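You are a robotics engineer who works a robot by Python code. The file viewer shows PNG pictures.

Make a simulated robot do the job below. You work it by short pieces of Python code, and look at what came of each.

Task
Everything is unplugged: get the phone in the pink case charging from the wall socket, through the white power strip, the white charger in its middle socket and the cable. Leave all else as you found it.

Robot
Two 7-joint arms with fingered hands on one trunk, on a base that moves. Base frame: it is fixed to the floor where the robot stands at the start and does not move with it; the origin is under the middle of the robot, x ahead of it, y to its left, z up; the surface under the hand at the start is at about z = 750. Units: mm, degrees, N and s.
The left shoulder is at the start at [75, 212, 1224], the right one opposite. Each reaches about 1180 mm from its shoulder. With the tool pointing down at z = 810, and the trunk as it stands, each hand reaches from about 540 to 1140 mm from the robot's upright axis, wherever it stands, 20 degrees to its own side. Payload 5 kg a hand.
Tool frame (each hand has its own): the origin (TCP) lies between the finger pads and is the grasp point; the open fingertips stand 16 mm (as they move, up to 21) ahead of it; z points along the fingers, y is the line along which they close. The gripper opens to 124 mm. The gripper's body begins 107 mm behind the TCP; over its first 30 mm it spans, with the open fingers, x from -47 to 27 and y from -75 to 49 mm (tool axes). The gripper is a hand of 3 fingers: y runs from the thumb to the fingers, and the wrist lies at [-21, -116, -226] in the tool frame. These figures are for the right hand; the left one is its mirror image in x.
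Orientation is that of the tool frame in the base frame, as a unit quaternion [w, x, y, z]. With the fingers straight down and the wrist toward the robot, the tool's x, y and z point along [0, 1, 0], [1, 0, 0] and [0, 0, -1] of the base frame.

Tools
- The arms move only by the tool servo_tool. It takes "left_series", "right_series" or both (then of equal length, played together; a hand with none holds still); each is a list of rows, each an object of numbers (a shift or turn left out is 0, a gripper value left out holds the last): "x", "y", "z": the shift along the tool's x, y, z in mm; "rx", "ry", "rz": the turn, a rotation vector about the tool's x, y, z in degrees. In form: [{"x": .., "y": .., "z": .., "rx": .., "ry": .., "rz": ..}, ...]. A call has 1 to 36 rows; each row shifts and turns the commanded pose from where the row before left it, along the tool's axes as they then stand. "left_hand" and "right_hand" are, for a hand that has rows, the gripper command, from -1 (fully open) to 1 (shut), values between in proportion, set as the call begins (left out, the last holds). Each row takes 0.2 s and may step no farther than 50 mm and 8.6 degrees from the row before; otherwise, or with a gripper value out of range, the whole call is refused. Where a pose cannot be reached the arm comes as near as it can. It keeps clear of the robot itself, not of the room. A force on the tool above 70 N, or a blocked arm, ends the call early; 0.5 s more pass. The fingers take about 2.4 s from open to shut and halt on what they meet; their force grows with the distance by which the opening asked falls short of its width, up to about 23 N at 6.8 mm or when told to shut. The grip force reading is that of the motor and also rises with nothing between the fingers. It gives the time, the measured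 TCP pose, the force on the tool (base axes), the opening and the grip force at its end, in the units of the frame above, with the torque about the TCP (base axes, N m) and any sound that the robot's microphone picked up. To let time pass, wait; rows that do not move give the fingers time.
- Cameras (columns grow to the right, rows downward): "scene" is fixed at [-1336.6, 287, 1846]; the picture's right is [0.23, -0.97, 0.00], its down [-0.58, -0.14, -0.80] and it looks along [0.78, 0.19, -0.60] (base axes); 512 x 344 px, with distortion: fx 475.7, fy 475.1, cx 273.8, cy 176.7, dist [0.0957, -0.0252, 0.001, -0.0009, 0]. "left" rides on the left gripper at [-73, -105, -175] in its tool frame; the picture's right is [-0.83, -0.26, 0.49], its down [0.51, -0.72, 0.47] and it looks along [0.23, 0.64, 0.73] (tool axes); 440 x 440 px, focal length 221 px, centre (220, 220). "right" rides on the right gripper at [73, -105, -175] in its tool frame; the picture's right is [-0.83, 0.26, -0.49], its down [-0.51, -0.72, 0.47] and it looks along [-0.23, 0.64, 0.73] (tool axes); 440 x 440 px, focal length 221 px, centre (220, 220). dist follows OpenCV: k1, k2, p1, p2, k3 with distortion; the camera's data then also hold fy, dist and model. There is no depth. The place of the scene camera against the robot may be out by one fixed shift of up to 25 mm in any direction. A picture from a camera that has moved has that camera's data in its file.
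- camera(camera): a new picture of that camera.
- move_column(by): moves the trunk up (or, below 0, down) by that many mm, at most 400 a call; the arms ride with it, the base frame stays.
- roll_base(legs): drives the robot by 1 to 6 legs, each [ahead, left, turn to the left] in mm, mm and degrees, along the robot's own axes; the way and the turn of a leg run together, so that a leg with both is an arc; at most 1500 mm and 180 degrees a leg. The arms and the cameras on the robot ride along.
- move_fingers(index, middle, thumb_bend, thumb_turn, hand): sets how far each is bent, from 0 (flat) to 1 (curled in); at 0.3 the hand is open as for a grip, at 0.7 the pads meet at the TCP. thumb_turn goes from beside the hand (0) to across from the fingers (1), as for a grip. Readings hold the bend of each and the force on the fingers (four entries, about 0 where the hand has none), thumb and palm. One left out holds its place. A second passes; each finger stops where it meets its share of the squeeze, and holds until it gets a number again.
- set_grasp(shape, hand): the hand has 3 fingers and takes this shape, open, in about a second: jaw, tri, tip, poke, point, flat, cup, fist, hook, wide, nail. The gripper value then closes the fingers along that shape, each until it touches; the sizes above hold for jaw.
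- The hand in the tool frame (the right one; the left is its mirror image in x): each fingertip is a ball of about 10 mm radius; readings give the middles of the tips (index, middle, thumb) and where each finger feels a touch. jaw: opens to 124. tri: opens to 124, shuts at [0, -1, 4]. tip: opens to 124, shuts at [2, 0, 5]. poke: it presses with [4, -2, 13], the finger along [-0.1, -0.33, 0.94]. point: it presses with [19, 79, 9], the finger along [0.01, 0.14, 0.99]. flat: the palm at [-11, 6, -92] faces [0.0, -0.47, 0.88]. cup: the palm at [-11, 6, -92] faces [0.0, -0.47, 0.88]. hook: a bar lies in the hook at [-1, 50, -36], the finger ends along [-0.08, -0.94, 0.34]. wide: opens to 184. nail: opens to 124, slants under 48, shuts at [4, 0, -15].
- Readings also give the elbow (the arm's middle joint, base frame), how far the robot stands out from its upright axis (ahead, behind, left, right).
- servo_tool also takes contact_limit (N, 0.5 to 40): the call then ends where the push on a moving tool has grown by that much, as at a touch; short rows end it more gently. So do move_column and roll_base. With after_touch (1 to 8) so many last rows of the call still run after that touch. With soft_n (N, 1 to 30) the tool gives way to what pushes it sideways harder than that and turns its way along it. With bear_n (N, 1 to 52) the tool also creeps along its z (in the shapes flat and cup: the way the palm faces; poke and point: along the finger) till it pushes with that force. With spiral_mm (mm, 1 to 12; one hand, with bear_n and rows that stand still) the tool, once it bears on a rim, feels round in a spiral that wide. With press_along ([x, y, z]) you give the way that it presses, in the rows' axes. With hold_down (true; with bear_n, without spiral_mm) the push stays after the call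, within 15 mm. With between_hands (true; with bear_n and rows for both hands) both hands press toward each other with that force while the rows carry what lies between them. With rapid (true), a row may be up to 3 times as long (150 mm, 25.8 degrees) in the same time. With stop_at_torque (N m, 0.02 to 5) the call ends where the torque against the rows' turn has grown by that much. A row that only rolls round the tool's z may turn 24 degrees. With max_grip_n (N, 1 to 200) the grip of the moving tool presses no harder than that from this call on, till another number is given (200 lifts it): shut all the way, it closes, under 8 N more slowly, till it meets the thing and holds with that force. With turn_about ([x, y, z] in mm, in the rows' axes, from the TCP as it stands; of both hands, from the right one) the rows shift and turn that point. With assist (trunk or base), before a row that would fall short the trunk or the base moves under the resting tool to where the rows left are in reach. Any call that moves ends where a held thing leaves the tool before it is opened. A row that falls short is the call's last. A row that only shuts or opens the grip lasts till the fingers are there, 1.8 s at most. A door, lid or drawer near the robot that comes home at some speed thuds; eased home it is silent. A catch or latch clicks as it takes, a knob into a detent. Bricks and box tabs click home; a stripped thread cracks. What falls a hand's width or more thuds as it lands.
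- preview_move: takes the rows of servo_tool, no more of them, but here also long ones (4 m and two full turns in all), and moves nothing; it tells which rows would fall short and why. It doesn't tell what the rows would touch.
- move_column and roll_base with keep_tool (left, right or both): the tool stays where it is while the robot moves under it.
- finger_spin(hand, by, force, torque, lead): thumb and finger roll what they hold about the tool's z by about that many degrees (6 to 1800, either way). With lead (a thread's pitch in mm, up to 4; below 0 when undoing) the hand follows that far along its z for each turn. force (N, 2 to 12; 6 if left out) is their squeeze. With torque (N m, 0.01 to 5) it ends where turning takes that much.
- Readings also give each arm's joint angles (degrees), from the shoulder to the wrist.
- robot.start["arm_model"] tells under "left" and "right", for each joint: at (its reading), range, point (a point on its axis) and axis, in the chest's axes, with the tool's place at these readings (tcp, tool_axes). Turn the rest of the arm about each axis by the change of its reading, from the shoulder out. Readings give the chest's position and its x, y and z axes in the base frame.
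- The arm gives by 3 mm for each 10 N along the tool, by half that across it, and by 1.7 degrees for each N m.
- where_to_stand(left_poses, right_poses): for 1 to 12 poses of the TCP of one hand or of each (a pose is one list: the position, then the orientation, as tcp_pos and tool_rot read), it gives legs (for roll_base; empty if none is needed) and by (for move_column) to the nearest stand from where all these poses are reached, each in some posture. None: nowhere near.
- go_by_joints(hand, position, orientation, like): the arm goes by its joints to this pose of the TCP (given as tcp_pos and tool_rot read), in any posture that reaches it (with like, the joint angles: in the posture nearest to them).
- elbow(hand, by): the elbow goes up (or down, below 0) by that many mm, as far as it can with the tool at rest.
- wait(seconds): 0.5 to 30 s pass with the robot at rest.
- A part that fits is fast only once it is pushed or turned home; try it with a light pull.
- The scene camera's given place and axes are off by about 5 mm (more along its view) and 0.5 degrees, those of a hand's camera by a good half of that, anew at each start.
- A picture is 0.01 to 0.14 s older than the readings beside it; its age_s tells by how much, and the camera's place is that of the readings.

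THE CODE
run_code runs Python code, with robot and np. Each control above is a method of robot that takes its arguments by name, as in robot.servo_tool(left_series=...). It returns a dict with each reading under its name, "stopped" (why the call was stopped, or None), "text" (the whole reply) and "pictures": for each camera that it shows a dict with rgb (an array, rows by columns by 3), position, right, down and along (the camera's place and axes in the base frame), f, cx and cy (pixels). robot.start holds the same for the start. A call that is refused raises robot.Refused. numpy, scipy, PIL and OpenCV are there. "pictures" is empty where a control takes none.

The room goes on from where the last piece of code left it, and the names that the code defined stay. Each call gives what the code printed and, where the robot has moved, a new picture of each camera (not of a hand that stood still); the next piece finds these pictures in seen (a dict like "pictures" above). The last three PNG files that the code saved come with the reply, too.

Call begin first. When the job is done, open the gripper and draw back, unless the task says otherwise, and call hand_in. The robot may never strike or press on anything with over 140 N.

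Request:
begin()

```text
The code runs in /workdir/runs/start0.
clock: 0.0
left_tcp_pos: [451.3, 397.7, 878.4]
left_tool_rot: [0.001, 0.707, 0.707, -0.001]
left_ft_force: [-0.6, 0.7, -0.2]
left_moment: [-0.01, 0.0, 0.02]
left_width: 123.4
left_gripper_force: 0.0
left_shape: jaw
left_bend: [0.3, 0.3, 0.3, 0.97]
left_finger forces: [0.1, 0.1, 0.0, 0.1, 0.0, 0.1]
left_fingertips: [[-9.7, 71.0, 3.7], [15.7, 70.8, 4.9], [-0.4, -72.2, 1.9]]
left_joint angles: [5.1, 41.1, 27.8, 143.8, 44.2, -86.6, 18.9]
left_elbow: [-34.8, 537.1, 890.6]
right_tcp_pos: [697.8, -32.2, 977.3]
right_tool_rot: [0.0, 0.707, 0.707, 0.0]
right_ft_force: [0.2, 0.4, -0.4]
right_moment: [0.01, -0.01, -0.03]
right_width: 123.5
right_gripper_force: 0.1
right_shape: jaw
right_bend: [0.3, 0.3, 0.3, 0.97]
right_finger forces: [0.1, 0.0, 0.0, 0.0, 0.0, 0.0]
right_fingertips: [[8.9, 71.3, 4.1], [-15.7, 72.0, 3.9], [-0.2, -72.0, 1.0]]
right_joint angles: [65.3, 7.9, -27.2, 118.7, 7.7, -114.8, 30.7]
right_elbow: [386.1, -260.7, 861.3]
trunk travel left (down, up): [-419.0, 144.0]
robot x, y, heading: [-2.2, 0.3, -0.0]
stands out: [794.0, 264.0, 632.0, 341.0]
chest position: [58.0, 0.1, 1233.9]
chest axes: [[0.8802, 0.0, -0.4746], [0.0, 1.0, 0.0], [0.4746, 0.0, 0.8802]]
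at 0 s; pictures: scene, right, left
```

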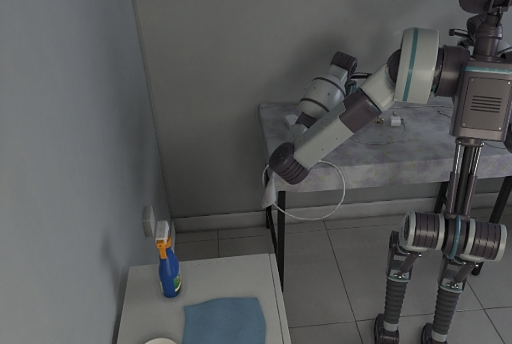

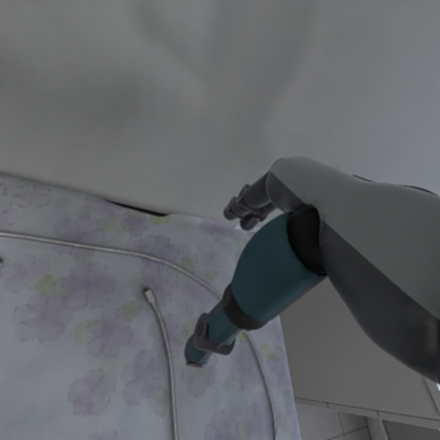

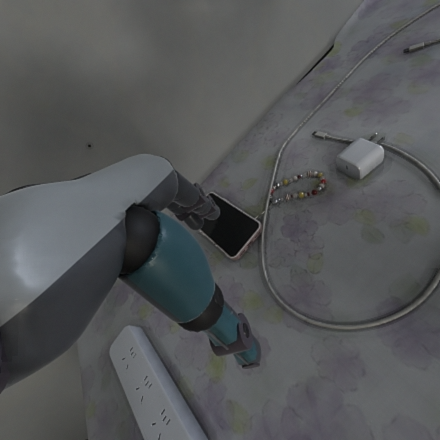

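```python
import numpy as np, cv2, json
from PIL import Image
s=robot.start
print(s.keys())
for k,v in s['pictures'].items():
    print(k,{a:b for a,b in v.items() if a!='rgb'})
print(s['arm_model'])
def up(img,name,k=2,gain=1.0):
    im=cv2.resize(np.clip(img.astype(float)*gain,0,255).astype(np.uint8),None,fx=k,fy=k,interpolation=cv2.INTER_CUBIC)
    Image.fromarray(im).save(name)
up(s['pictures']['scene']['rgb'],'a.png',3,1.4)
up(s['pictures']['left']['rgb'],'b.png',2.5,1.4)
up(s['pictures']['right']['rgb'],'c.png',2.5,1.4)
```

```text
dict_keys(['stopped', 'text', 'clock', 'left_tcp_pos', 'left_tool_rot', 'left_ft_force', 'left_moment', 'left_width', 'left_gripper_force', 'left_shape', 'left_bend', 'left_finger forces', 'left_fingertips', 'left_joint angles', 'left_elbow', 'right_tcp_pos', 'right_tool_rot', 'right_ft_force', 'right_moment', 'right_width', 'right_gripper_force', 'right_shape', 'right_bend', 'right_finger forces', 'right_fingertips', 'right_joint angles', 'right_elbow', 'trunk travel left (down, up)', 'robot x, y, heading', 'stands out', 'chest position', 'chest axes', 'pictures', 'arm_model'])
scene {'position': array([-1336.6,   287. ,  1846. ]), 'right': array([ 0.2314, -0.9729,  0.    ]), 'down': array([-0.5809, -0.1381, -0.8022]), 'along': array([ 0.7804,  0.1856, -0.5971]), 'f': 475.7, 'cx': 273.8, 'cy': 176.7, 'fy': 475.1, 'dist': array([ 0.0957, -0.0252,  0.001 , -0.0009,  0.    ]), 'model': 'radial', 'age_s': 0.112}
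right {'position': array([ 591.6,   42. , 1150.8]), 'right': array([ 0.2606, -0.8304,  0.4926]), 'down': array([-0.7223, -0.5062, -0.4712]), 'along': array([ 0.6406, -0.233 , -0.7317]), 'f': 220.8, 'cx': 220.0, 'cy': 220.0, 'age_s': 0.111}
left {'position': array([ 345.8,  326. , 1053.3]), 'right': array([-0.2647, -0.8313, -0.4887]), 'down': array([-0.7218,  0.5069, -0.4714]), 'along': array([ 0.6396,  0.228 , -0.7341]), 'f': 220.8, 'cx': 220.0, 'cy': 220.0, 'age_s': 0.087}
{'left': {'at': [5.13, 41.11, 27.79, 143.81, 44.21, -86.55, 18.9], 'range': [[-66.0, 170.0], [-23.0, 147.0], [-147.0, 147.0], [2.0, 144.0], [-164.0, 164.0], [-115.0, 115.0], [-172.0, 172.0]], 'point': [[20.0, 127.9, 0.0], [20.0, 211.7, 0.0], [29.7, 306.1, -107.7], [82.9, 538.9, -345.2], [172.6, 517.3, -232.3], [307.6, 420.3, 17.7], [357.6, 420.1, -5.4]], 'axis': [[0.0, -1.0, 0.0], [0.996, 0.0, 0.0893], [-0.0673, -0.6575, 0.7505], [0.5163, -0.6666, -0.5377], [-0.4497, 0.3232, -0.8326], [-0.1381, -0.9462, -0.2927], [-0.9079, 0.0028, 0.4192]], 'slides': [False, False, False, False, False, False, False], 'tcp': [516.2, 398.2, -126.3], 'tool_axes': [[0.0024, 1.0, -0.0013], [0.8812, -0.0015, 0.4728], [0.4728, -0.0023, -0.8812]]}, 'right': {'at': [65.29, 7.89, -27.24, 118.67, 7.71, -114.8, 30.73], 'range': [[-66.0, 170.0], [-23.0, 147.0], [-147.0, 147.0], [2.0, 144.0], [-164.0, 164.0], [-115.0, 115.0], [-172.0, 172.0]], 'point': [[20.0, -128.0, 0.0], [20.0, -211.7, 0.0], [149.1, -231.4, -59.4], [465.9, -261.1, -170.0], [493.8, -192.1, -44.6], [477.1, -52.9, 220.9], [527.0, -52.9, 197.9]], 'axis': [[0.0, -1.0, 0.0], [-0.418, 0.0, -0.9085], [0.8999, -0.1373, -0.414], [0.0804, -0.8807, 0.4669], [-0.0556, 0.4637, 0.8842], [0.2132, -0.8597, 0.4642], [0.9088, 0.0, -0.4173]], 'slides': [False, False, False, False,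 False, False, False], 'tcp': [686.0, -31.5, 77.4], 'tool_axes': [[0.0, 1.0, 0.0001], [0.8802, -0.0001, 0.4746], [0.4746, 0.0001, -0.8802]]}}
at 0 s; pictures: a.png, b.png, c.png
```

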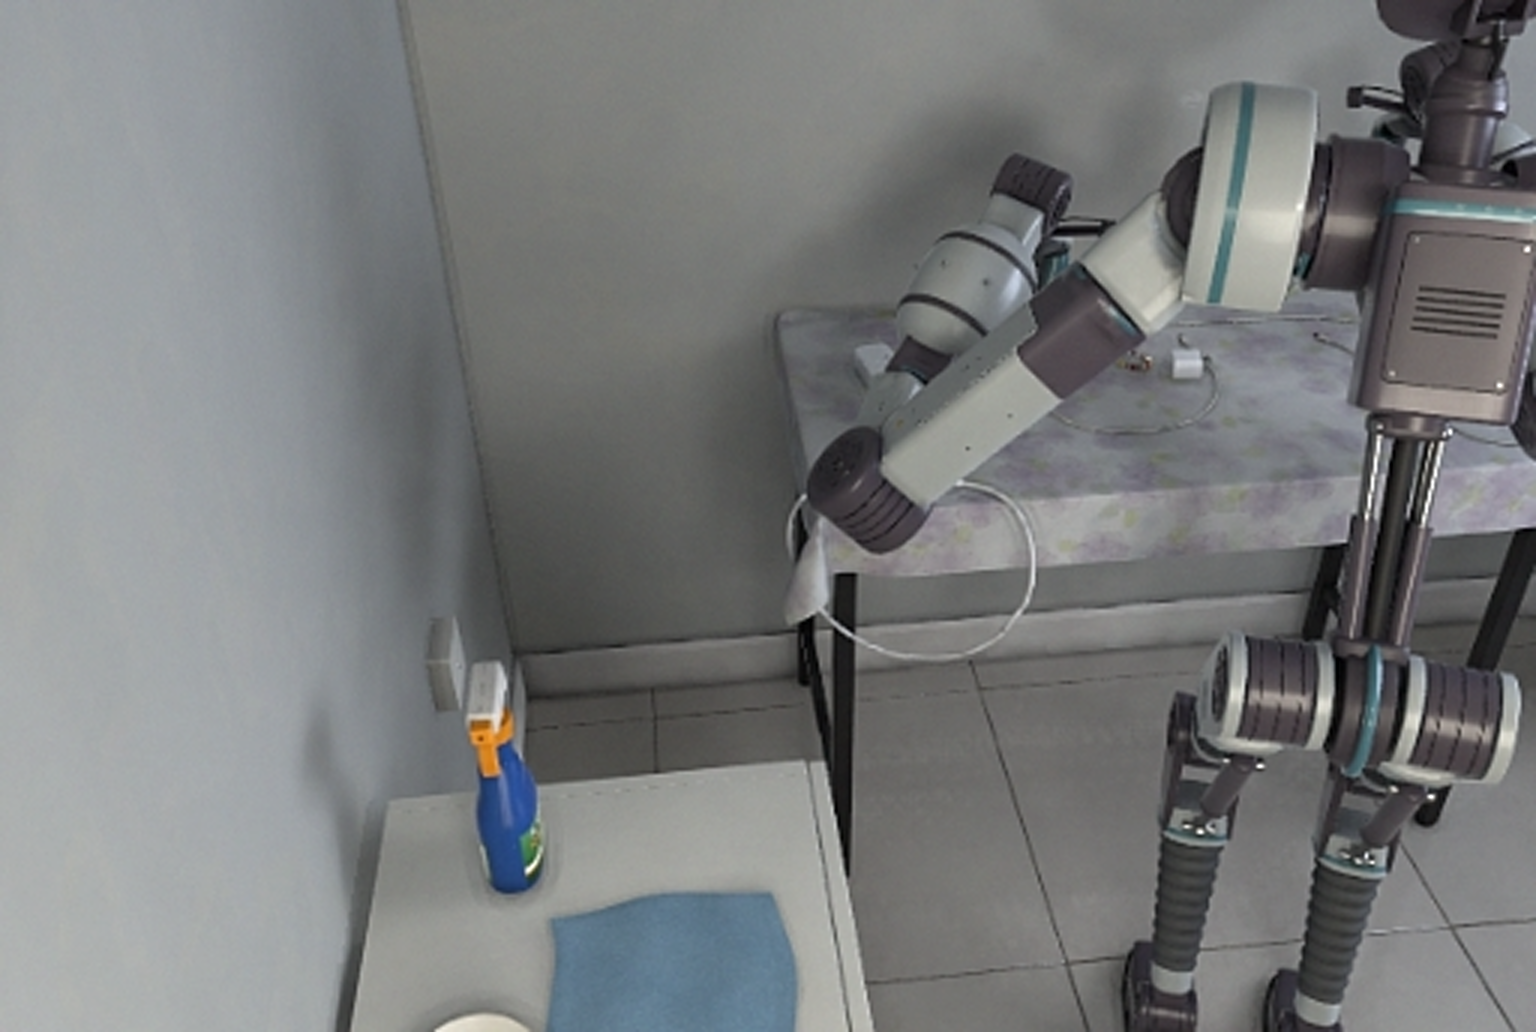

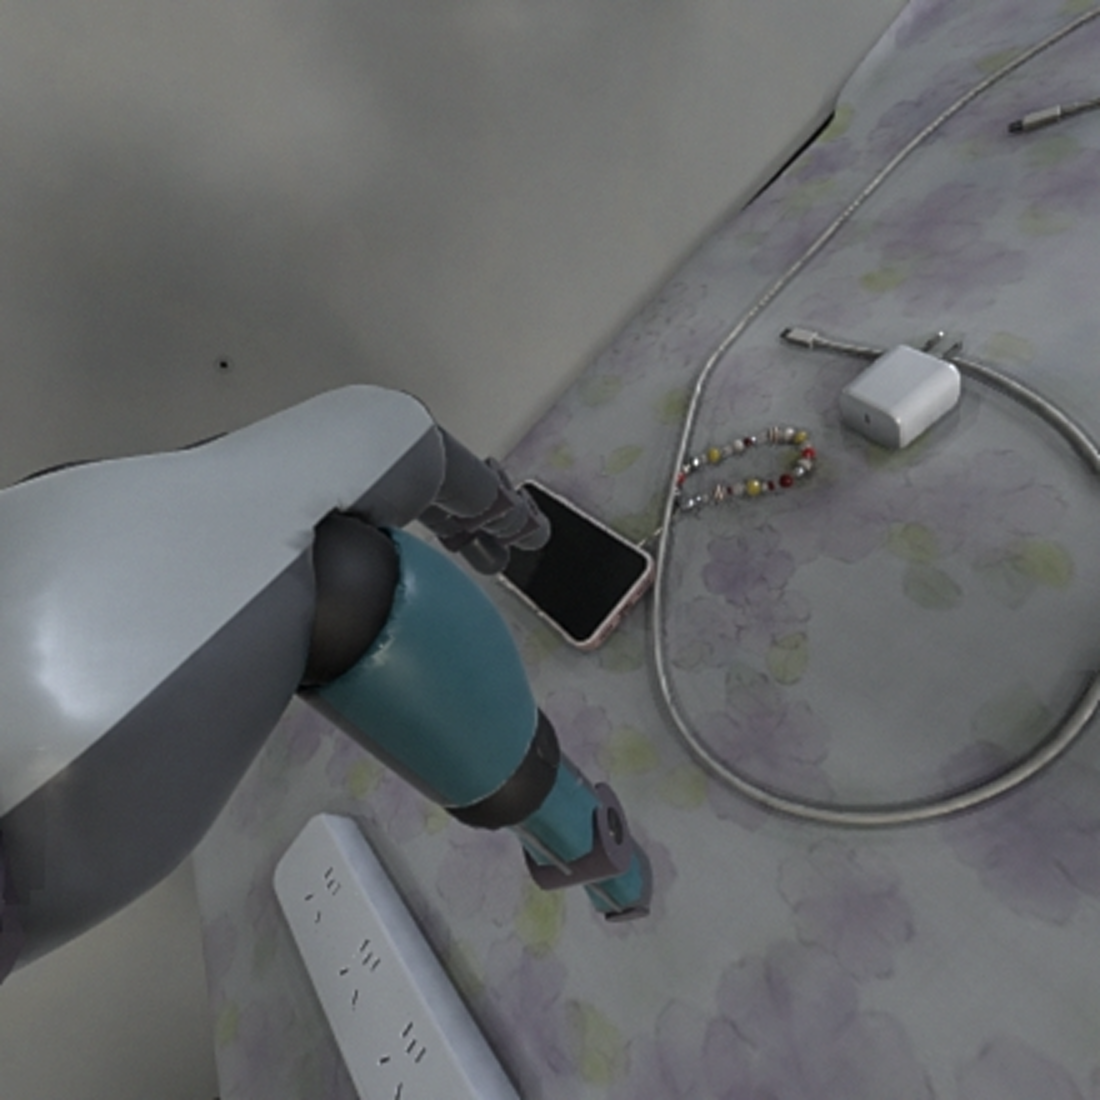

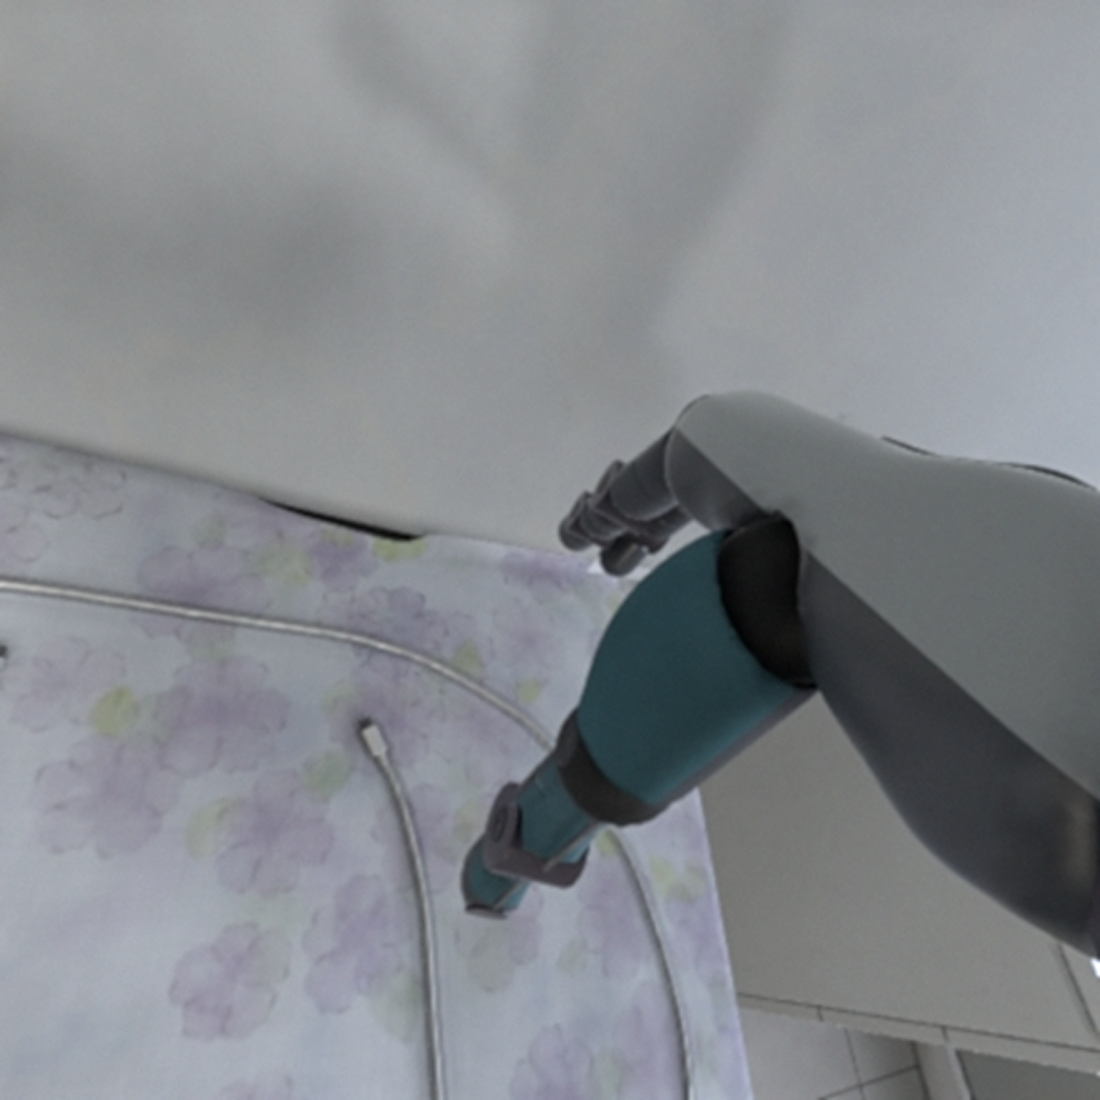

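```python
from scipy.spatial.transform import Rotation as Rot
np.set_printoptions(precision=1,suppress=True,linewidth=160)
ST={'last':robot.start}
def q2R(q): return Rot.from_quat([q[1],q[2],q[3],q[0]]).as_matrix()
def R2q(R):
    q=Rot.from_matrix(R).as_quat(); return [float(q[3]),float(q[0]),float(q[1]),float(q[2])]
def upd(r):
    if 'left_tcp_pos' in r: ST['last']=r
    return r
def pose(h):
    r=ST['last']; return np.array(r[h+'_tcp_pos'],float), q2R(r[h+'_tool_rot'])
def ray(p,u,v):
    if 'dist' in p and p.get('dist') is not None and np.any(p['dist']):
        K=np.array([[p['f'],0,p['cx']],[0,p.get('fy',p['f']),p['cy']],[0,0,1]])
        x,y=cv2.undistortPoints(np.array([[[u,v]]],float),K,np.array(p['dist']))[0,0]
    else:
        x=(u-p['cx'])/p['f']; y=(v-p['cy'])/p['f']
    d=x*np.array(p['right'])+y*np.array(p['down'])+np.array(p['along'])
    return np.array(p['position'],float), d/np.linalg.norm(d)
def onz(p,u,v,z):
    o,d=ray(p,u,v); return o+d*(z-o[2])/d[2]
def onplane(p,u,v,p0,n):
    o,d=ray(p,u,v); n=np.array(n,float); return o+d*((np.array(p0)-o)@n)/(d@n)
def proj(p,X):
    X=np.array(X,float)-np.array(p['position']); 
    c=np.stack([X@np.array(p['right']),X@np.array(p['down']),X@np.array(p['along'])],-1)
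    x=c[...,0]/c[...,2]; y=c[...,1]/c[...,2]
    if 'dist' in p and p.get('dist') is not None:
        k1,k2,p1,p2,k3=p['dist']; r2=x*x+y*y; f=1+k1*r2+k2*r2*r2+k3*r2**3
        x,y=x*f+2*p1*x*y+p2*(r2+2*x*x), y*f+p1*(r2+2*y*y)+2*p2*x*y
    return np.stack([p['cx']+p['f']*x,p['cy']+p.get('fy',p['f'])*y],-1)
def tri(obs):
    A=np.zeros((3,3)); b=np.zeros(3); rs=[]
    for p,u,v in obs:
        o,d=ray(p,u,v); M=np.eye(3)-np.outer(d,d); A+=M; b+=M@o; rs.append((o,d))
    X=np.linalg.solve(A,b)
    return X,[round(float(np.linalg.norm(np.cross(X-o,d))),1) for o,d in rs]
P0=robot.start['pictures']
L=P0['left'];S=P0['scene'];Rr=P0['right']
for n,(u,v) in dict(charger=(900,400),phone_c1=(655,560),phone_c2=(588,645),phone_c3=(528,485),plugA=(790,335),plugB=(1015,127),strip_end=(300,840),sock1=(322,895),sock2=(357,970),sock3=(400,1060),wall_edge=(700,245),corner=(195,850)).items():
    print(n,onz(L,u/2.5,v/2.5,755))
for n,(u,v) in dict(tablecorner=(780,315),front=(830,500),frontR=(1340,480),charger=(1185,365),strip=(870,355)).items():
    print(n,onz(S,u/3,v/3,750))
for n,(u,v) in dict(roomcorner=(525,697),leg=(805,682),legR=(1430,822)).items():
    print(n,onz(S,u/3,v/3,0))
print(onz(Rr,370/2.5,725/2.5,755),onz(Rr,690/2.5,760/2.5,750),onz(Rr,400/2.5,540/2.5,750))
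```

```text
charger [563.3 183.7 755. ]
phone_c1 [551.5 354.2 755. ]
phone_c2 [520.5 416.7 755. ]
phone_c3 [678.5 417.2 755. ]
plugA [660.8 196.6 755. ]
plugB [714.5  -1.3 755. ]
strip_end [495.  667.6 755. ]
sock1 [453.2 646.4 755. ]
sock2 [405.  618.6 755. ]
sock3 [358.6 591.3 755. ]
wall_edge [821.2 189.3 755. ]
corner [530.1 784.1 755. ]
tablecorner [645.3 826.8 750. ]
front [163.5 632.1 750. ]
frontR [365.5 -19.7 750. ]
charger [630.5 189.7 750. ]
strip [552.6 659.4 750. ]
roomcorner [ 441.5 1277.2    0. ]
leg [599.9 779.4   0. ]
legR [ 515.5 -320.3    0. ]
[715.7  -4.6 755. ] [ 811.8 -282.4  750. ] [864.2  42.9 750. ]
at 0 s; pictures: none, as the robot has not moved
```

```python
def rows_to(p0,R0,p1,R1,step=40,astep=7.5,nmin=1):
    rv=Rot.from_matrix(R0.T@R1).as_rotvec()
    n=int(max(nmin,np.ceil(np.linalg.norm(p1-p0)/step),np.ceil(np.degrees(np.linalg.norm(rv))/astep)))
    rows=[];Rc=R0.copy();dp=(p1-p0)/n;dR=Rot.from_rotvec(rv/n).as_matrix();d=np.degrees(rv/n)
    for i in range(n):
        t=Rc.T@dp
        rows.append(dict(x=float(t[0]),y=float(t[1]),z=float(t[2]),rx=float(d[0]),ry=float(d[1]),rz=float(d[2])))
        Rc=Rc@dR
    return rows
def brief(r,h):
    print(h,'pos',np.array(r[h+'_tcp_pos']),'q',r[h+'_tool_rot'],'F',r[h+'_ft_force'],'M',r[h+'_moment'],'w',r[h+'_width'],'g',r[h+'_gripper_force'],'stop:',r['stopped'])
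def servo(h,rows,grip=None,**kw):
    a={h+'_series':rows}
    if grip is not None: a[h+'_hand']=grip
    return upd(robot.servo_tool(**a,**kw))
def preview(h,p1,R1=None):
    p0,R0=pose(h); R1=R0 if R1 is None else R1
    rows=rows_to(p0,R0,np.array(p1,float),R1,step=60,astep=10)
    r=robot.preview_move(**{h+'_series':rows}); return r['text']
def goto(h,p1,R1=None,grip=None,step=40,astep=7.5,quiet=False,**kw):
    p0,R0=pose(h); R1=R0 if R1 is None else R1; p1=np.array(p1,float)
    rows=rows_to(p0,R0,p1,R1,step,astep)
    for i in range(0,len(rows),36):
        r=servo(h,rows[i:i+36],grip,**kw)
        if r['stopped']: break
    p,R=pose(h)
    if not quiet:
        brief(r,h); print('   err',p-p1,round(np.degrees(Rot.from_matrix(R1.T@R).magnitude()),1),'J',r[h+'_joint angles'])
    return r
def cam(h):
    r=robot.camera(camera=h); return r['pictures'][h]
CAM={'left':(np.array([-73,-105,-175.]),np.array([[-0.83,-0.26,0.49],[0.51,-0.72,0.47],[0.23,0.64,0.73]]).T),
     'right':(np.array([73,-105,-175.]),np.array([[-0.83,0.26,-0.49],[-0.51,-0.72,0.47],[-0.23,0.64,0.73]]).T)}
for h in CAM:
    p,R=pose(h); c=P0[h]
    t=R.T@(c['position']-p); M=R.T@np.array([c['right'],c['down'],c['along']]).T
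    print(h,t,np.round(M.T,3).tolist())
    U,_,Vt=np.linalg.svd(M); CAM[h]=(t,U@Vt)
RD=np.array([[0,1,0],[1,0,0],[0,0,-1.]]).T
def Rz(a): return Rot.from_euler('z',a,degrees=True).as_matrix()
def Rx(a): return Rot.from_euler('x',a,degrees=True).as_matrix()
def Ry(a): return Rot.from_euler('y',a,degrees=True).as_matrix()
PICS={}
print(preview('left',[480,420,1100],Ry(20)@RD))
print(preview('left',[480,420,1100],RD))
print(preview('left',[480,420,1000],RD))
print(robot.start['text'])
```

```text
left [ -72.2 -105.5 -174.7] [[-0.83, -0.265, 0.491], [0.508, -0.722, 0.47], [0.23, 0.64, 0.733]]
right [  74.2 -106.2 -173.5] [[-0.83, 0.261, -0.493], [-0.506, -0.722, 0.471], [-0.233, 0.641, 0.732]]
every row is in reach
left fingertips at the last pose, as now bent (base frame): [[546.0, 411.0, 1071.0], [546.0, 436.0, 1070.0], [413.0, 420.0, 1122.0]]
left hand would fall short: row 1, 2 (row 1: joint 4 at its end (1 is at the shoulder); short by 38.0 mm and 0.0 degrees; another posture of the arm reaches the last pose; with assist the robot looks for a place from which the rows are in reach)
left fingertips at the last pose, as now bent (base frame): [[552.0, 411.0, 1095.0], [552.0, 436.0, 1094.0], [409.0, 420.0, 1097.0]]
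every row is in reach
left fingertips at the last pose, as now bent (base frame): [[552.0, 411.0, 995.0], [552.0, 436.0, 994.0], [409.0, 421.0, 997.0]]
clock: 0.0
left_tcp_pos: [451.3, 397.7, 878.4]
left_tool_rot: [0.001, 0.707, 0.707, -0.001]
left_ft_force: [-0.6, 0.7, -0.2]
left_moment: [-0.01, 0.0, 0.02]
left_width: 123.4
left_gripper_force: 0.0
left_shape: jaw
left_bend: [0.3, 0.3, 0.3, 0.97]
left_finger forces: [0.1, 0.1, 0.0, 0.1, 0.0, 0.1]
left_fingertips: [[-9.7, 71.0, 3.7], [15.7, 70.8, 4.9], [-0.4, -72.2, 1.9]]
left_joint angles: [5.1, 41.1, 27.8, 143.8, 44.2, -86.6, 18.9]
left_elbow: [-34.8, 537.1, 890.6]
right_tcp_pos: [697.8, -32.2, 977.3]
right_tool_rot: [0.0, 0.707, 0.707, 0.0]
right_ft_force: [0.2, 0.4, -0.4]
right_moment: [0.01, -0.01, -0.03]
right_width: 123.5
right_gripper_force: 0.1
right_shape: jaw
right_bend: [0.3, 0.3, 0.3, 0.97]
right_finger forces: [0.1, 0.0, 0.0, 0.0, 0.0, 0.0]
right_fingertips: [[8.9, 71.3, 4.1], [-15.7, 72.0, 3.9], [-0.2, -72.0, 1.0]]
right_joint angles: [65.3, 7.9, -27.2, 118.7, 7.7, -114.8, 30.7]
right_elbow: [386.1, -260.7, 861.3]
trunk travel left (down, up): [-419.0, 144.0]
robot x, y, heading: [-2.2, 0.3, -0.0]
stands out: [794.0, 264.0, 632.0, 341.0]
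chest position: [58.0, 0.1, 1233.9]
chest axes: [[0.8802, 0.0, -0.4746], [0.0, 1.0, 0.0], [0.4746, 0.0, 0.8802]]
at 0 s; pictures: scene
```

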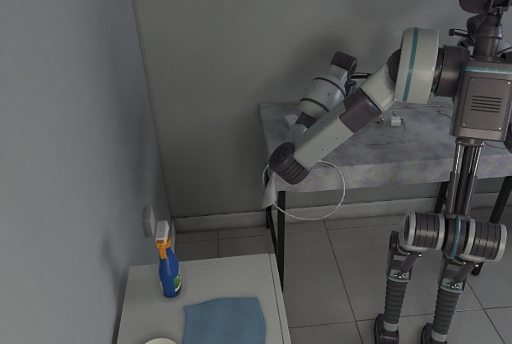

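```python
r=goto('left',[480,420,1100],Ry(20)@RD)
PICS['l1']=cam('left'); up(PICS['l1']['rgb'],'a.png',2.5,1.3)
```

```text
left pos [ 480.1  419.3 1100. ] q [-0.124, 0.696, 0.696, -0.123] F [-0.2, 0.1, -0.5] M [-0.03, 0.02, -0.01] w 124.0 g 0.0 stop: None
   err [ 0.1 -0.7  0. ] 0.1 J [48.5, 77.5, 5.9, 129.6, 86.0, -105.1, 38.8]
at 2 s; pictures: scene, left, a.png
```

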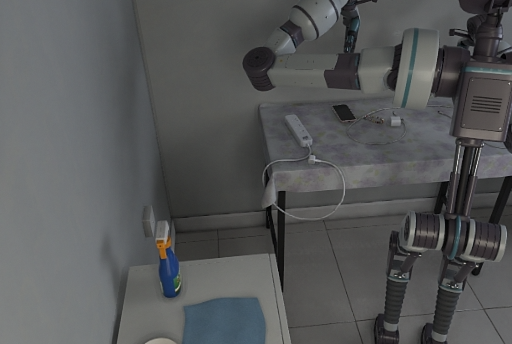

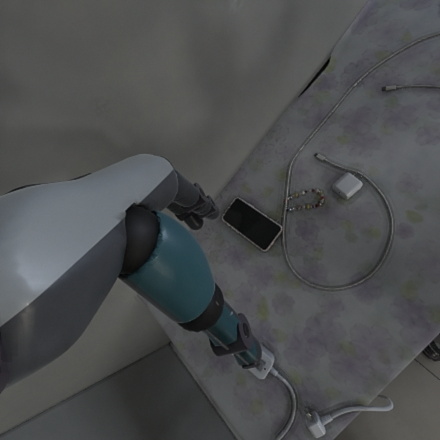

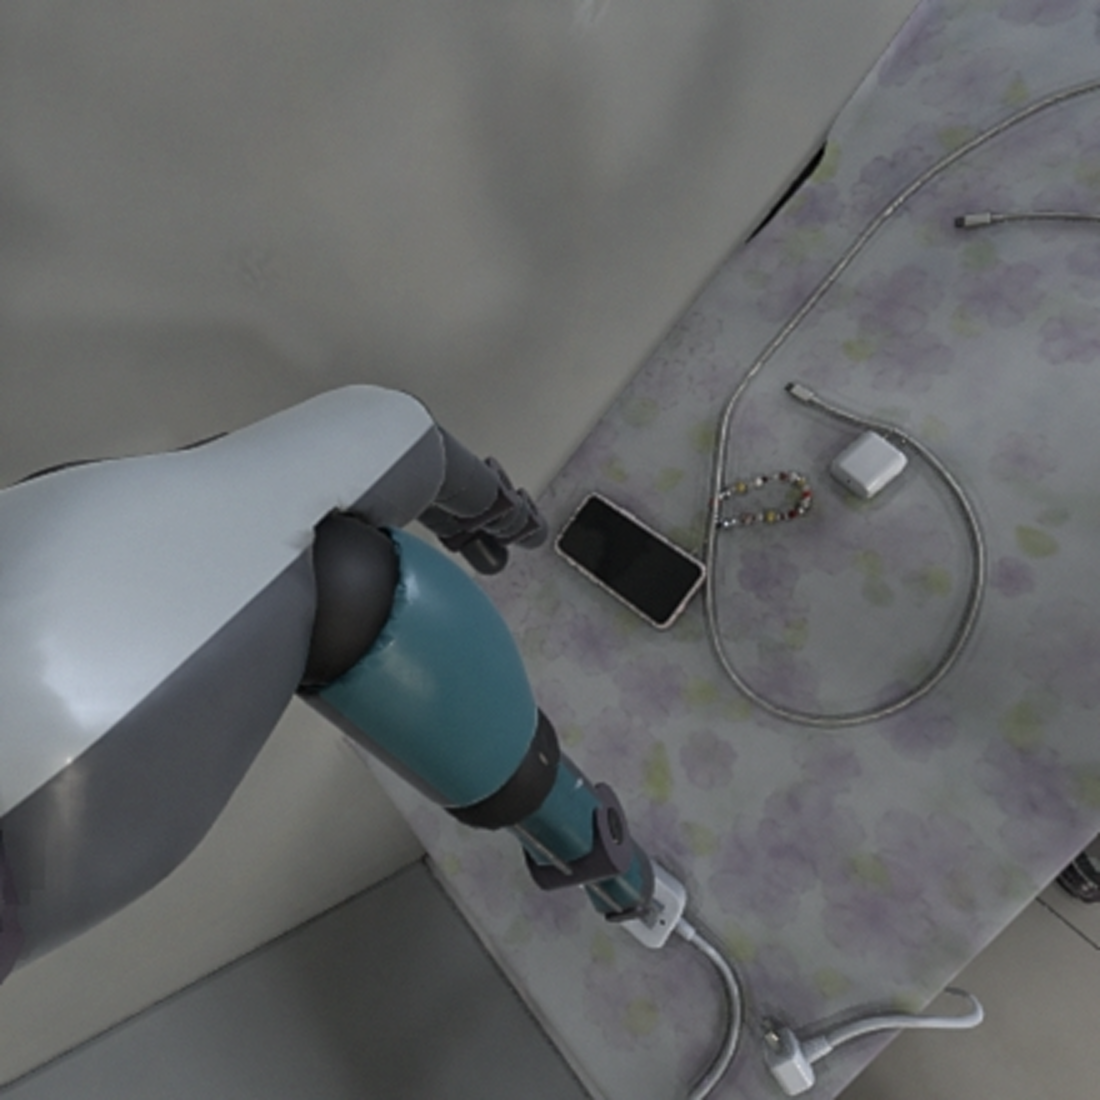

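```python
def crop(p,x0,y0,x1,y1,name,k=None,gain=1.3,grid=10):
    img=p['rgb'] if isinstance(p,dict) else p
    x0,y0=max(0,int(x0)),max(0,int(y0));x1=min(img.shape[1],int(x1));y1=min(img.shape[0],int(y1))
    if k is None: k=max(1,int(1000/max(x1-x0,y1-y0)))
    im=np.clip(img[y0:y1,x0:x1].astype(float)*gain,0,255).astype(np.uint8)
    im=cv2.resize(im,None,fx=k,fy=k,interpolation=cv2.INTER_CUBIC)
    if grid:
        for x in range((x0//grid+1)*grid,x1,grid):
            X=int((x-x0+0.5)*k); cv2.line(im,(X,0),(X,8),(255,255,0),1); cv2.putText(im,str(x),(X-12,20),0,0.4,(255,255,0),1)
        for y in range((y0//grid+1)*grid,y1,grid):
            Y=int((y-y0+0.5)*k); cv2.line(im,(0,Y),(8,Y),(255,255,0),1); cv2.putText(im,str(y),(10,Y+4),0,0.4,(255,255,0),1)
    Image.fromarray(im).save(name); print(name,'origin',x0,y0,'k',k)
PICS['s1']=seen['scene']
crop(PICS['s1'],250,90,430,230,'a.png',gain=1.5)
crop(PICS['s1'],120,190,190,260,'b.png',gain=1.7)
L1=PICS['l1']
for n,a,b in [('plugA',(790,335),(792,387)),('plugB',(1015,127),(960,222)),('ph1',(655,560),(707,570)),('ph2',(588,645),(663,630)),('ph3',(528,483),(594,492))]:
    print(n,tri([(L,a[0]/2.5-.3,a[1]/2.5-.3),(L1,b[0]/2.5-.3,b[1]/2.5-.3)]))
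print(tri([(Rr,367/2.5-.3,724/2.5-.3),(L1,960/2.5-.3,222/2.5-.3)]))
```

```text
a.png origin 250 90 k 5
b.png origin 120 190 k 14
plugA (array([667.8, 192.9, 749.3]), [1.2, 1.2])
plugB (array([718.8,  -5.9, 752.3]), [1.2, 1.2])
ph1 (array([547.8, 353.2, 761.6]), [0.6, 0.6])
ph2 (array([518.6, 416.8, 758.9]), [1.1, 1.1])
ph3 (array([682.1, 414.4, 755.3]), [2.5, 2.5])
(array([713.6,  -1. , 761.7]), [0.0, 0.0])
at 2 s; pictures: a.png, b.png
```

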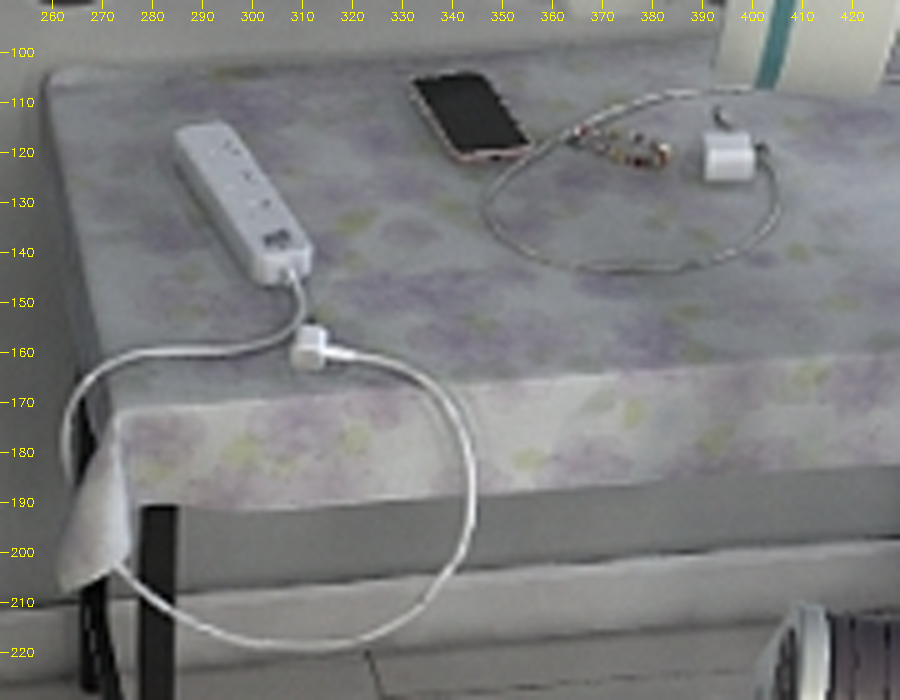

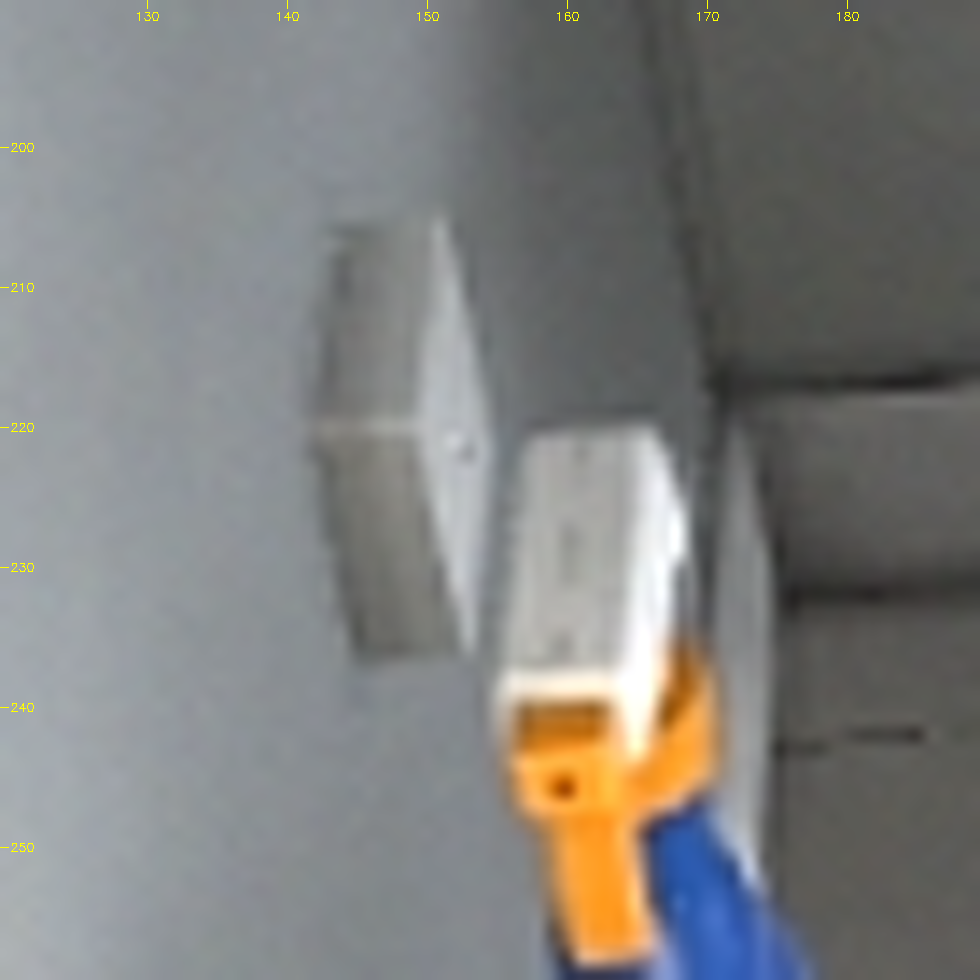

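```python
n=np.array([-0.296,0.955,0])
print(onplane(S,152,221,np.array([441,1277,0])-30*n,n))
for z in (700,750,800,850,900): print(z,onz(S,390/3,800/3,z),onz(S,828/3,763/3,z),onz(S,515/3,885/3,z))
for pos,R in [([400,550,1100],Rz(60)@RD),([350,600,1100],Rz(80)@Ry(-15)@RD),([400,600,1100],Rz(70)@Ry(-15)@RD)]:
    print(preview('left',pos,R))
```

```text
[ -58.4 1090.8  561.3]
700 [-412.   977.6  700. ] [-255.1  536.7  700. ] [-488.3  803.5  700. ]
750 [-452.3  947.5  750. ] [-302.3  525.8  750. ] [-525.3  781.   750. ]
800 [-492.6  917.3  800. ] [-349.5  514.9  800. ] [-562.3  758.5  800. ]
850 [-533.   887.2  850. ] [-396.6  504.   850. ] [-599.3  735.9  850. ]
900 [-573.3  857.1  900. ] [-443.8  493.1  900. ] [-636.3  713.4  900. ]
every row is in reach
left fingertips at the last pose, as now bent (base frame): [[445.0, 608.0, 1095.0], [423.0, 621.0, 1094.0], [365.0, 489.0, 1097.0]]
left hand would fall short: row 6, 7, 8, 9 (row 6: joint 4, 6 at its end (1 is at the shoulder); short by 19.0 mm and 8.0 degrees; the last pose is in reach with the trunk moved by -150.0 mm; with assist the robot looks for a place from which the rows are in reach)
left fingertips at the last pose, as now bent (base frame): [[372.0, 668.0, 1114.0], [348.0, 674.0, 1113.0], [339.0, 533.0, 1079.0]]
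left hand would fall short: row 7, 8 (row 7: joint 4, 6 at its end (1 is at the shoulder); short by 6.0 mm and 3.0 degrees; the last pose is in reach with the trunk moved by -50.0 mm; with assist the robot looks for a place from which the rows are in reach)
left fingertips at the last pose, as now bent (base frame): [[434.0, 664.0, 1114.0], [411.0, 673.0, 1113.0], [378.0, 536.0, 1079.0]]
at 2 s; pictures: scene
```

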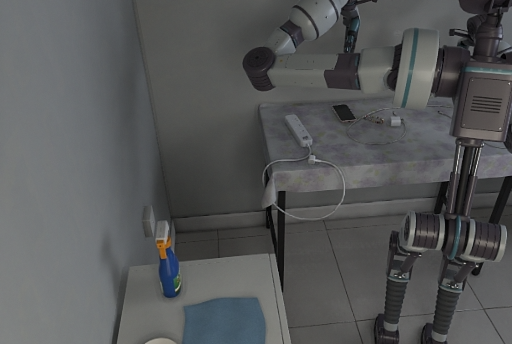

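```python
r=goto('left',[400,600,1080],Rz(50)@Ry(10)@RD)
PICS['l2']=cam('left'); up(PICS['l2']['rgb'],'a.png',2.5,1.3)
for pos,R in [([200,750,1000],Rz(100)@RD),([150,780,1000],Rz(110)@Ry(-10)@RD),([100,800,1000],Rz(120)@Ry(-10)@RD)]:
    print(preview('left',pos,R))
```

```text
left pos [ 401.2  602.6 1079.6] q [-0.028, 0.342, 0.936, -0.082] F [0.1, -0.5, 0.3] M [-0.01, -0.04, -0.01] w 124.0 g 0.1 stop: None
   err [ 1.2  2.6 -0.4] 0.3 J [-6.6, 63.9, 65.7, 131.4, 63.8, -112.3, 57.6]
every row is in reach
left fingertips at the last pose, as now bent (base frame): [[196.0, 820.0, 996.0], [171.0, 817.0, 995.0], [212.0, 678.0, 998.0]]
every row is in reach
left fingertips at the last pose, as now bent (base frame): [[134.0, 848.0, 1009.0], [110.0, 840.0, 1008.0], [174.0, 712.0, 986.0]]
every row is in reach
left fingertips at the last pose, as now bent (base frame): [[72.0, 864.0, 1009.0], [50.0, 852.0, 1009.0], [135.0, 737.0, 986.0]]
at 4 s; pictures: scene, left, a.png
```

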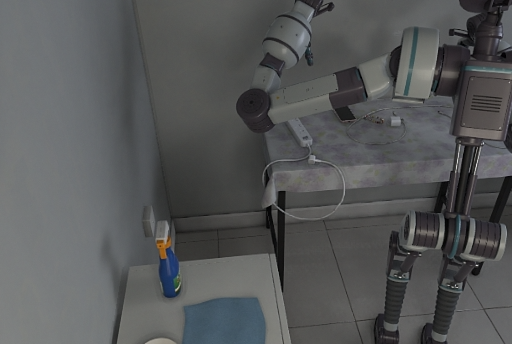

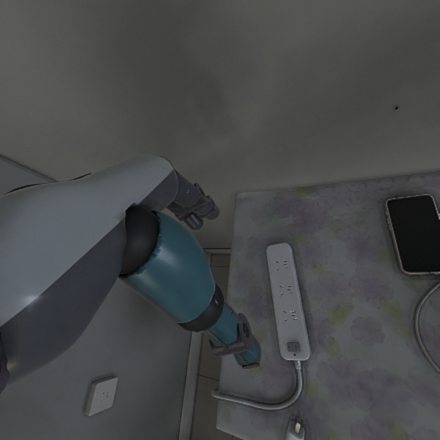

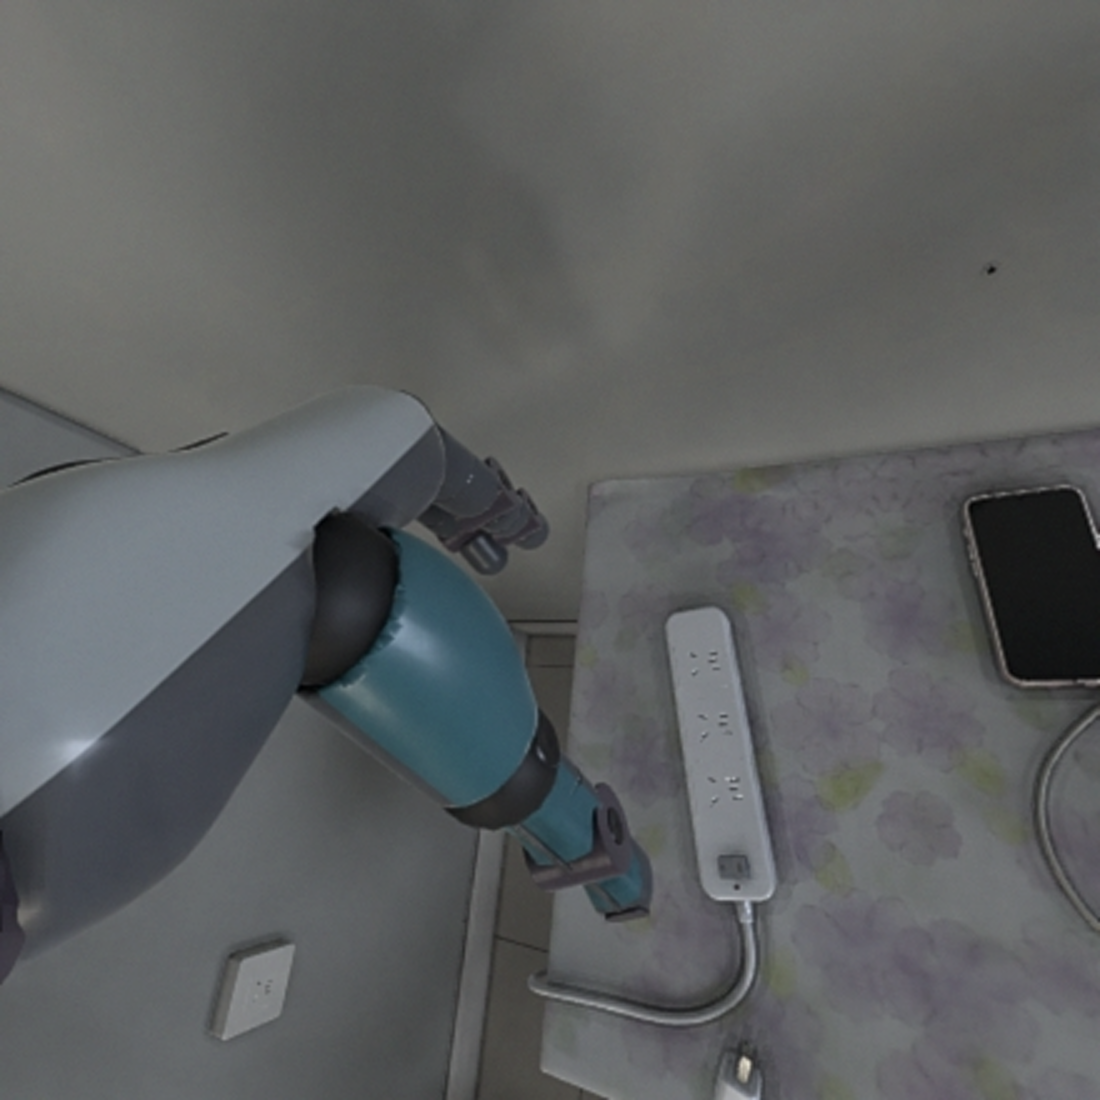

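```python
r=goto('left',[150,780,1000],Rz(115)@Ry(-10)@RD)
PICS['l3']=cam('left'); up(PICS['l3']['rgb'],'a.png',2.5,1.3)
```

```text
left pos [149.  777.7 999.1] q [-0.02, -0.218, 0.972, 0.088] F [1.4, 0.9, 0.3] M [-0.01, 0.03, 0.01] w 124.0 g 0.1 stop: None
   err [-1.  -2.3 -0.9] 0.5 J [-46.0, 42.8, 82.3, 133.0, 35.9, -112.1, 97.3]
at 6 s; pictures: scene, left, a.png
```

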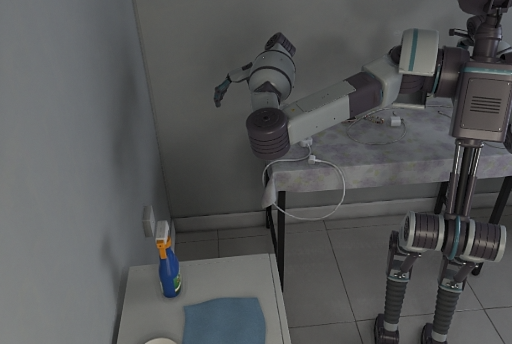

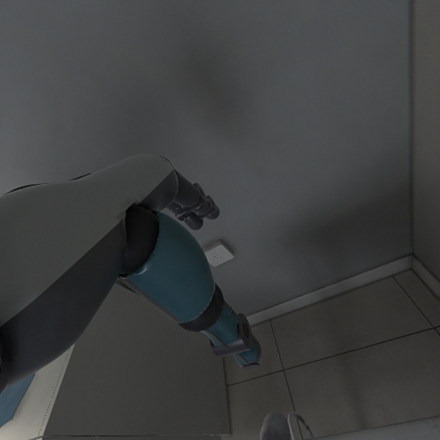

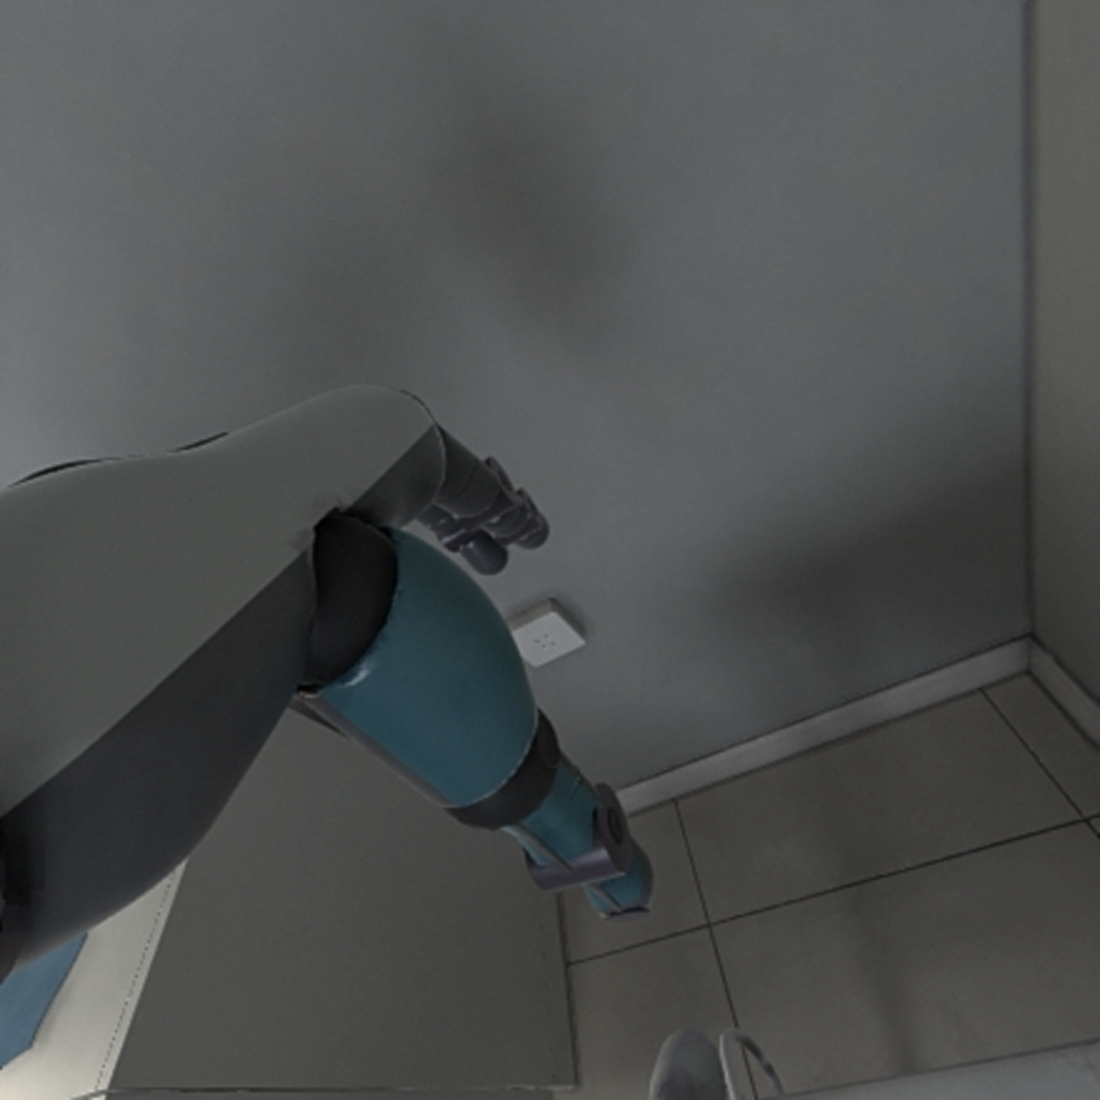

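```python
L2,L3=PICS['l2'],PICS['l3']
f=lambda u,v:(u/2.5-.3,v/2.5-.3)
print('sock',tri([(L2,*f(262,990)),(L3,*f(544,643))]),tri([(L2,*f(262,990)),(L3,*f(544,643)),(S,152,221)]))
for nme,(u,v) in dict(corner=(1030,672),sk=(630,812),cabfloor=(578,1085),cab2=(561,895),t1=(710,925),t2=(1087,820),t3=(570,964)).items():
    print(nme,onz(L3,*f(u,v),0))
for nme,(u,v) in dict(back=(590,485),front=(541,1068),back2=(1100,430)).items():
    print(nme,onz(L2,*f(u,v),750))
print('cabtop',tri([(L3,*f(108,1088)),(S,828/3,763/3)]))
crop(L2,70,360,130,430,'a.png',gain=1.6)
crop(L2,255,235,325,440,'b.png',gain=1.6)
crop(L1,290,385,400,440,'c.png',gain=1.6)
```

```text
sock (array([-155.9, 1025. ,  637.3]), [0.0, 0.0]) (array([-150.1, 1024.7,  646.8]), [5.8, 4.9, 10.7])
corner [ 403.5 1258.     0. ]
sk [-337.4  985.4    0. ]
cabfloor [-380.1  537.2    0. ]
cab2 [-477.7  811.6    0. ]
t1 [-154.2  804.2    0. ]
t2 [ 410.6 1016.9    0. ]
t3 [-431.2  699.9    0. ]
back [589.2 821.3 750. ]
front [ 90.5 628.8 750. ]
back2 [739.6 411.6 750. ]
cabtop (array([-359.1,  524.5,  807.3]), [11.5, 11.5])
a.png origin 70 360 k 14
b.png origin 255 235 k 4
c.png origin 290 385 k 9
at 6 s; pictures: a.png, b.png, c.png
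```

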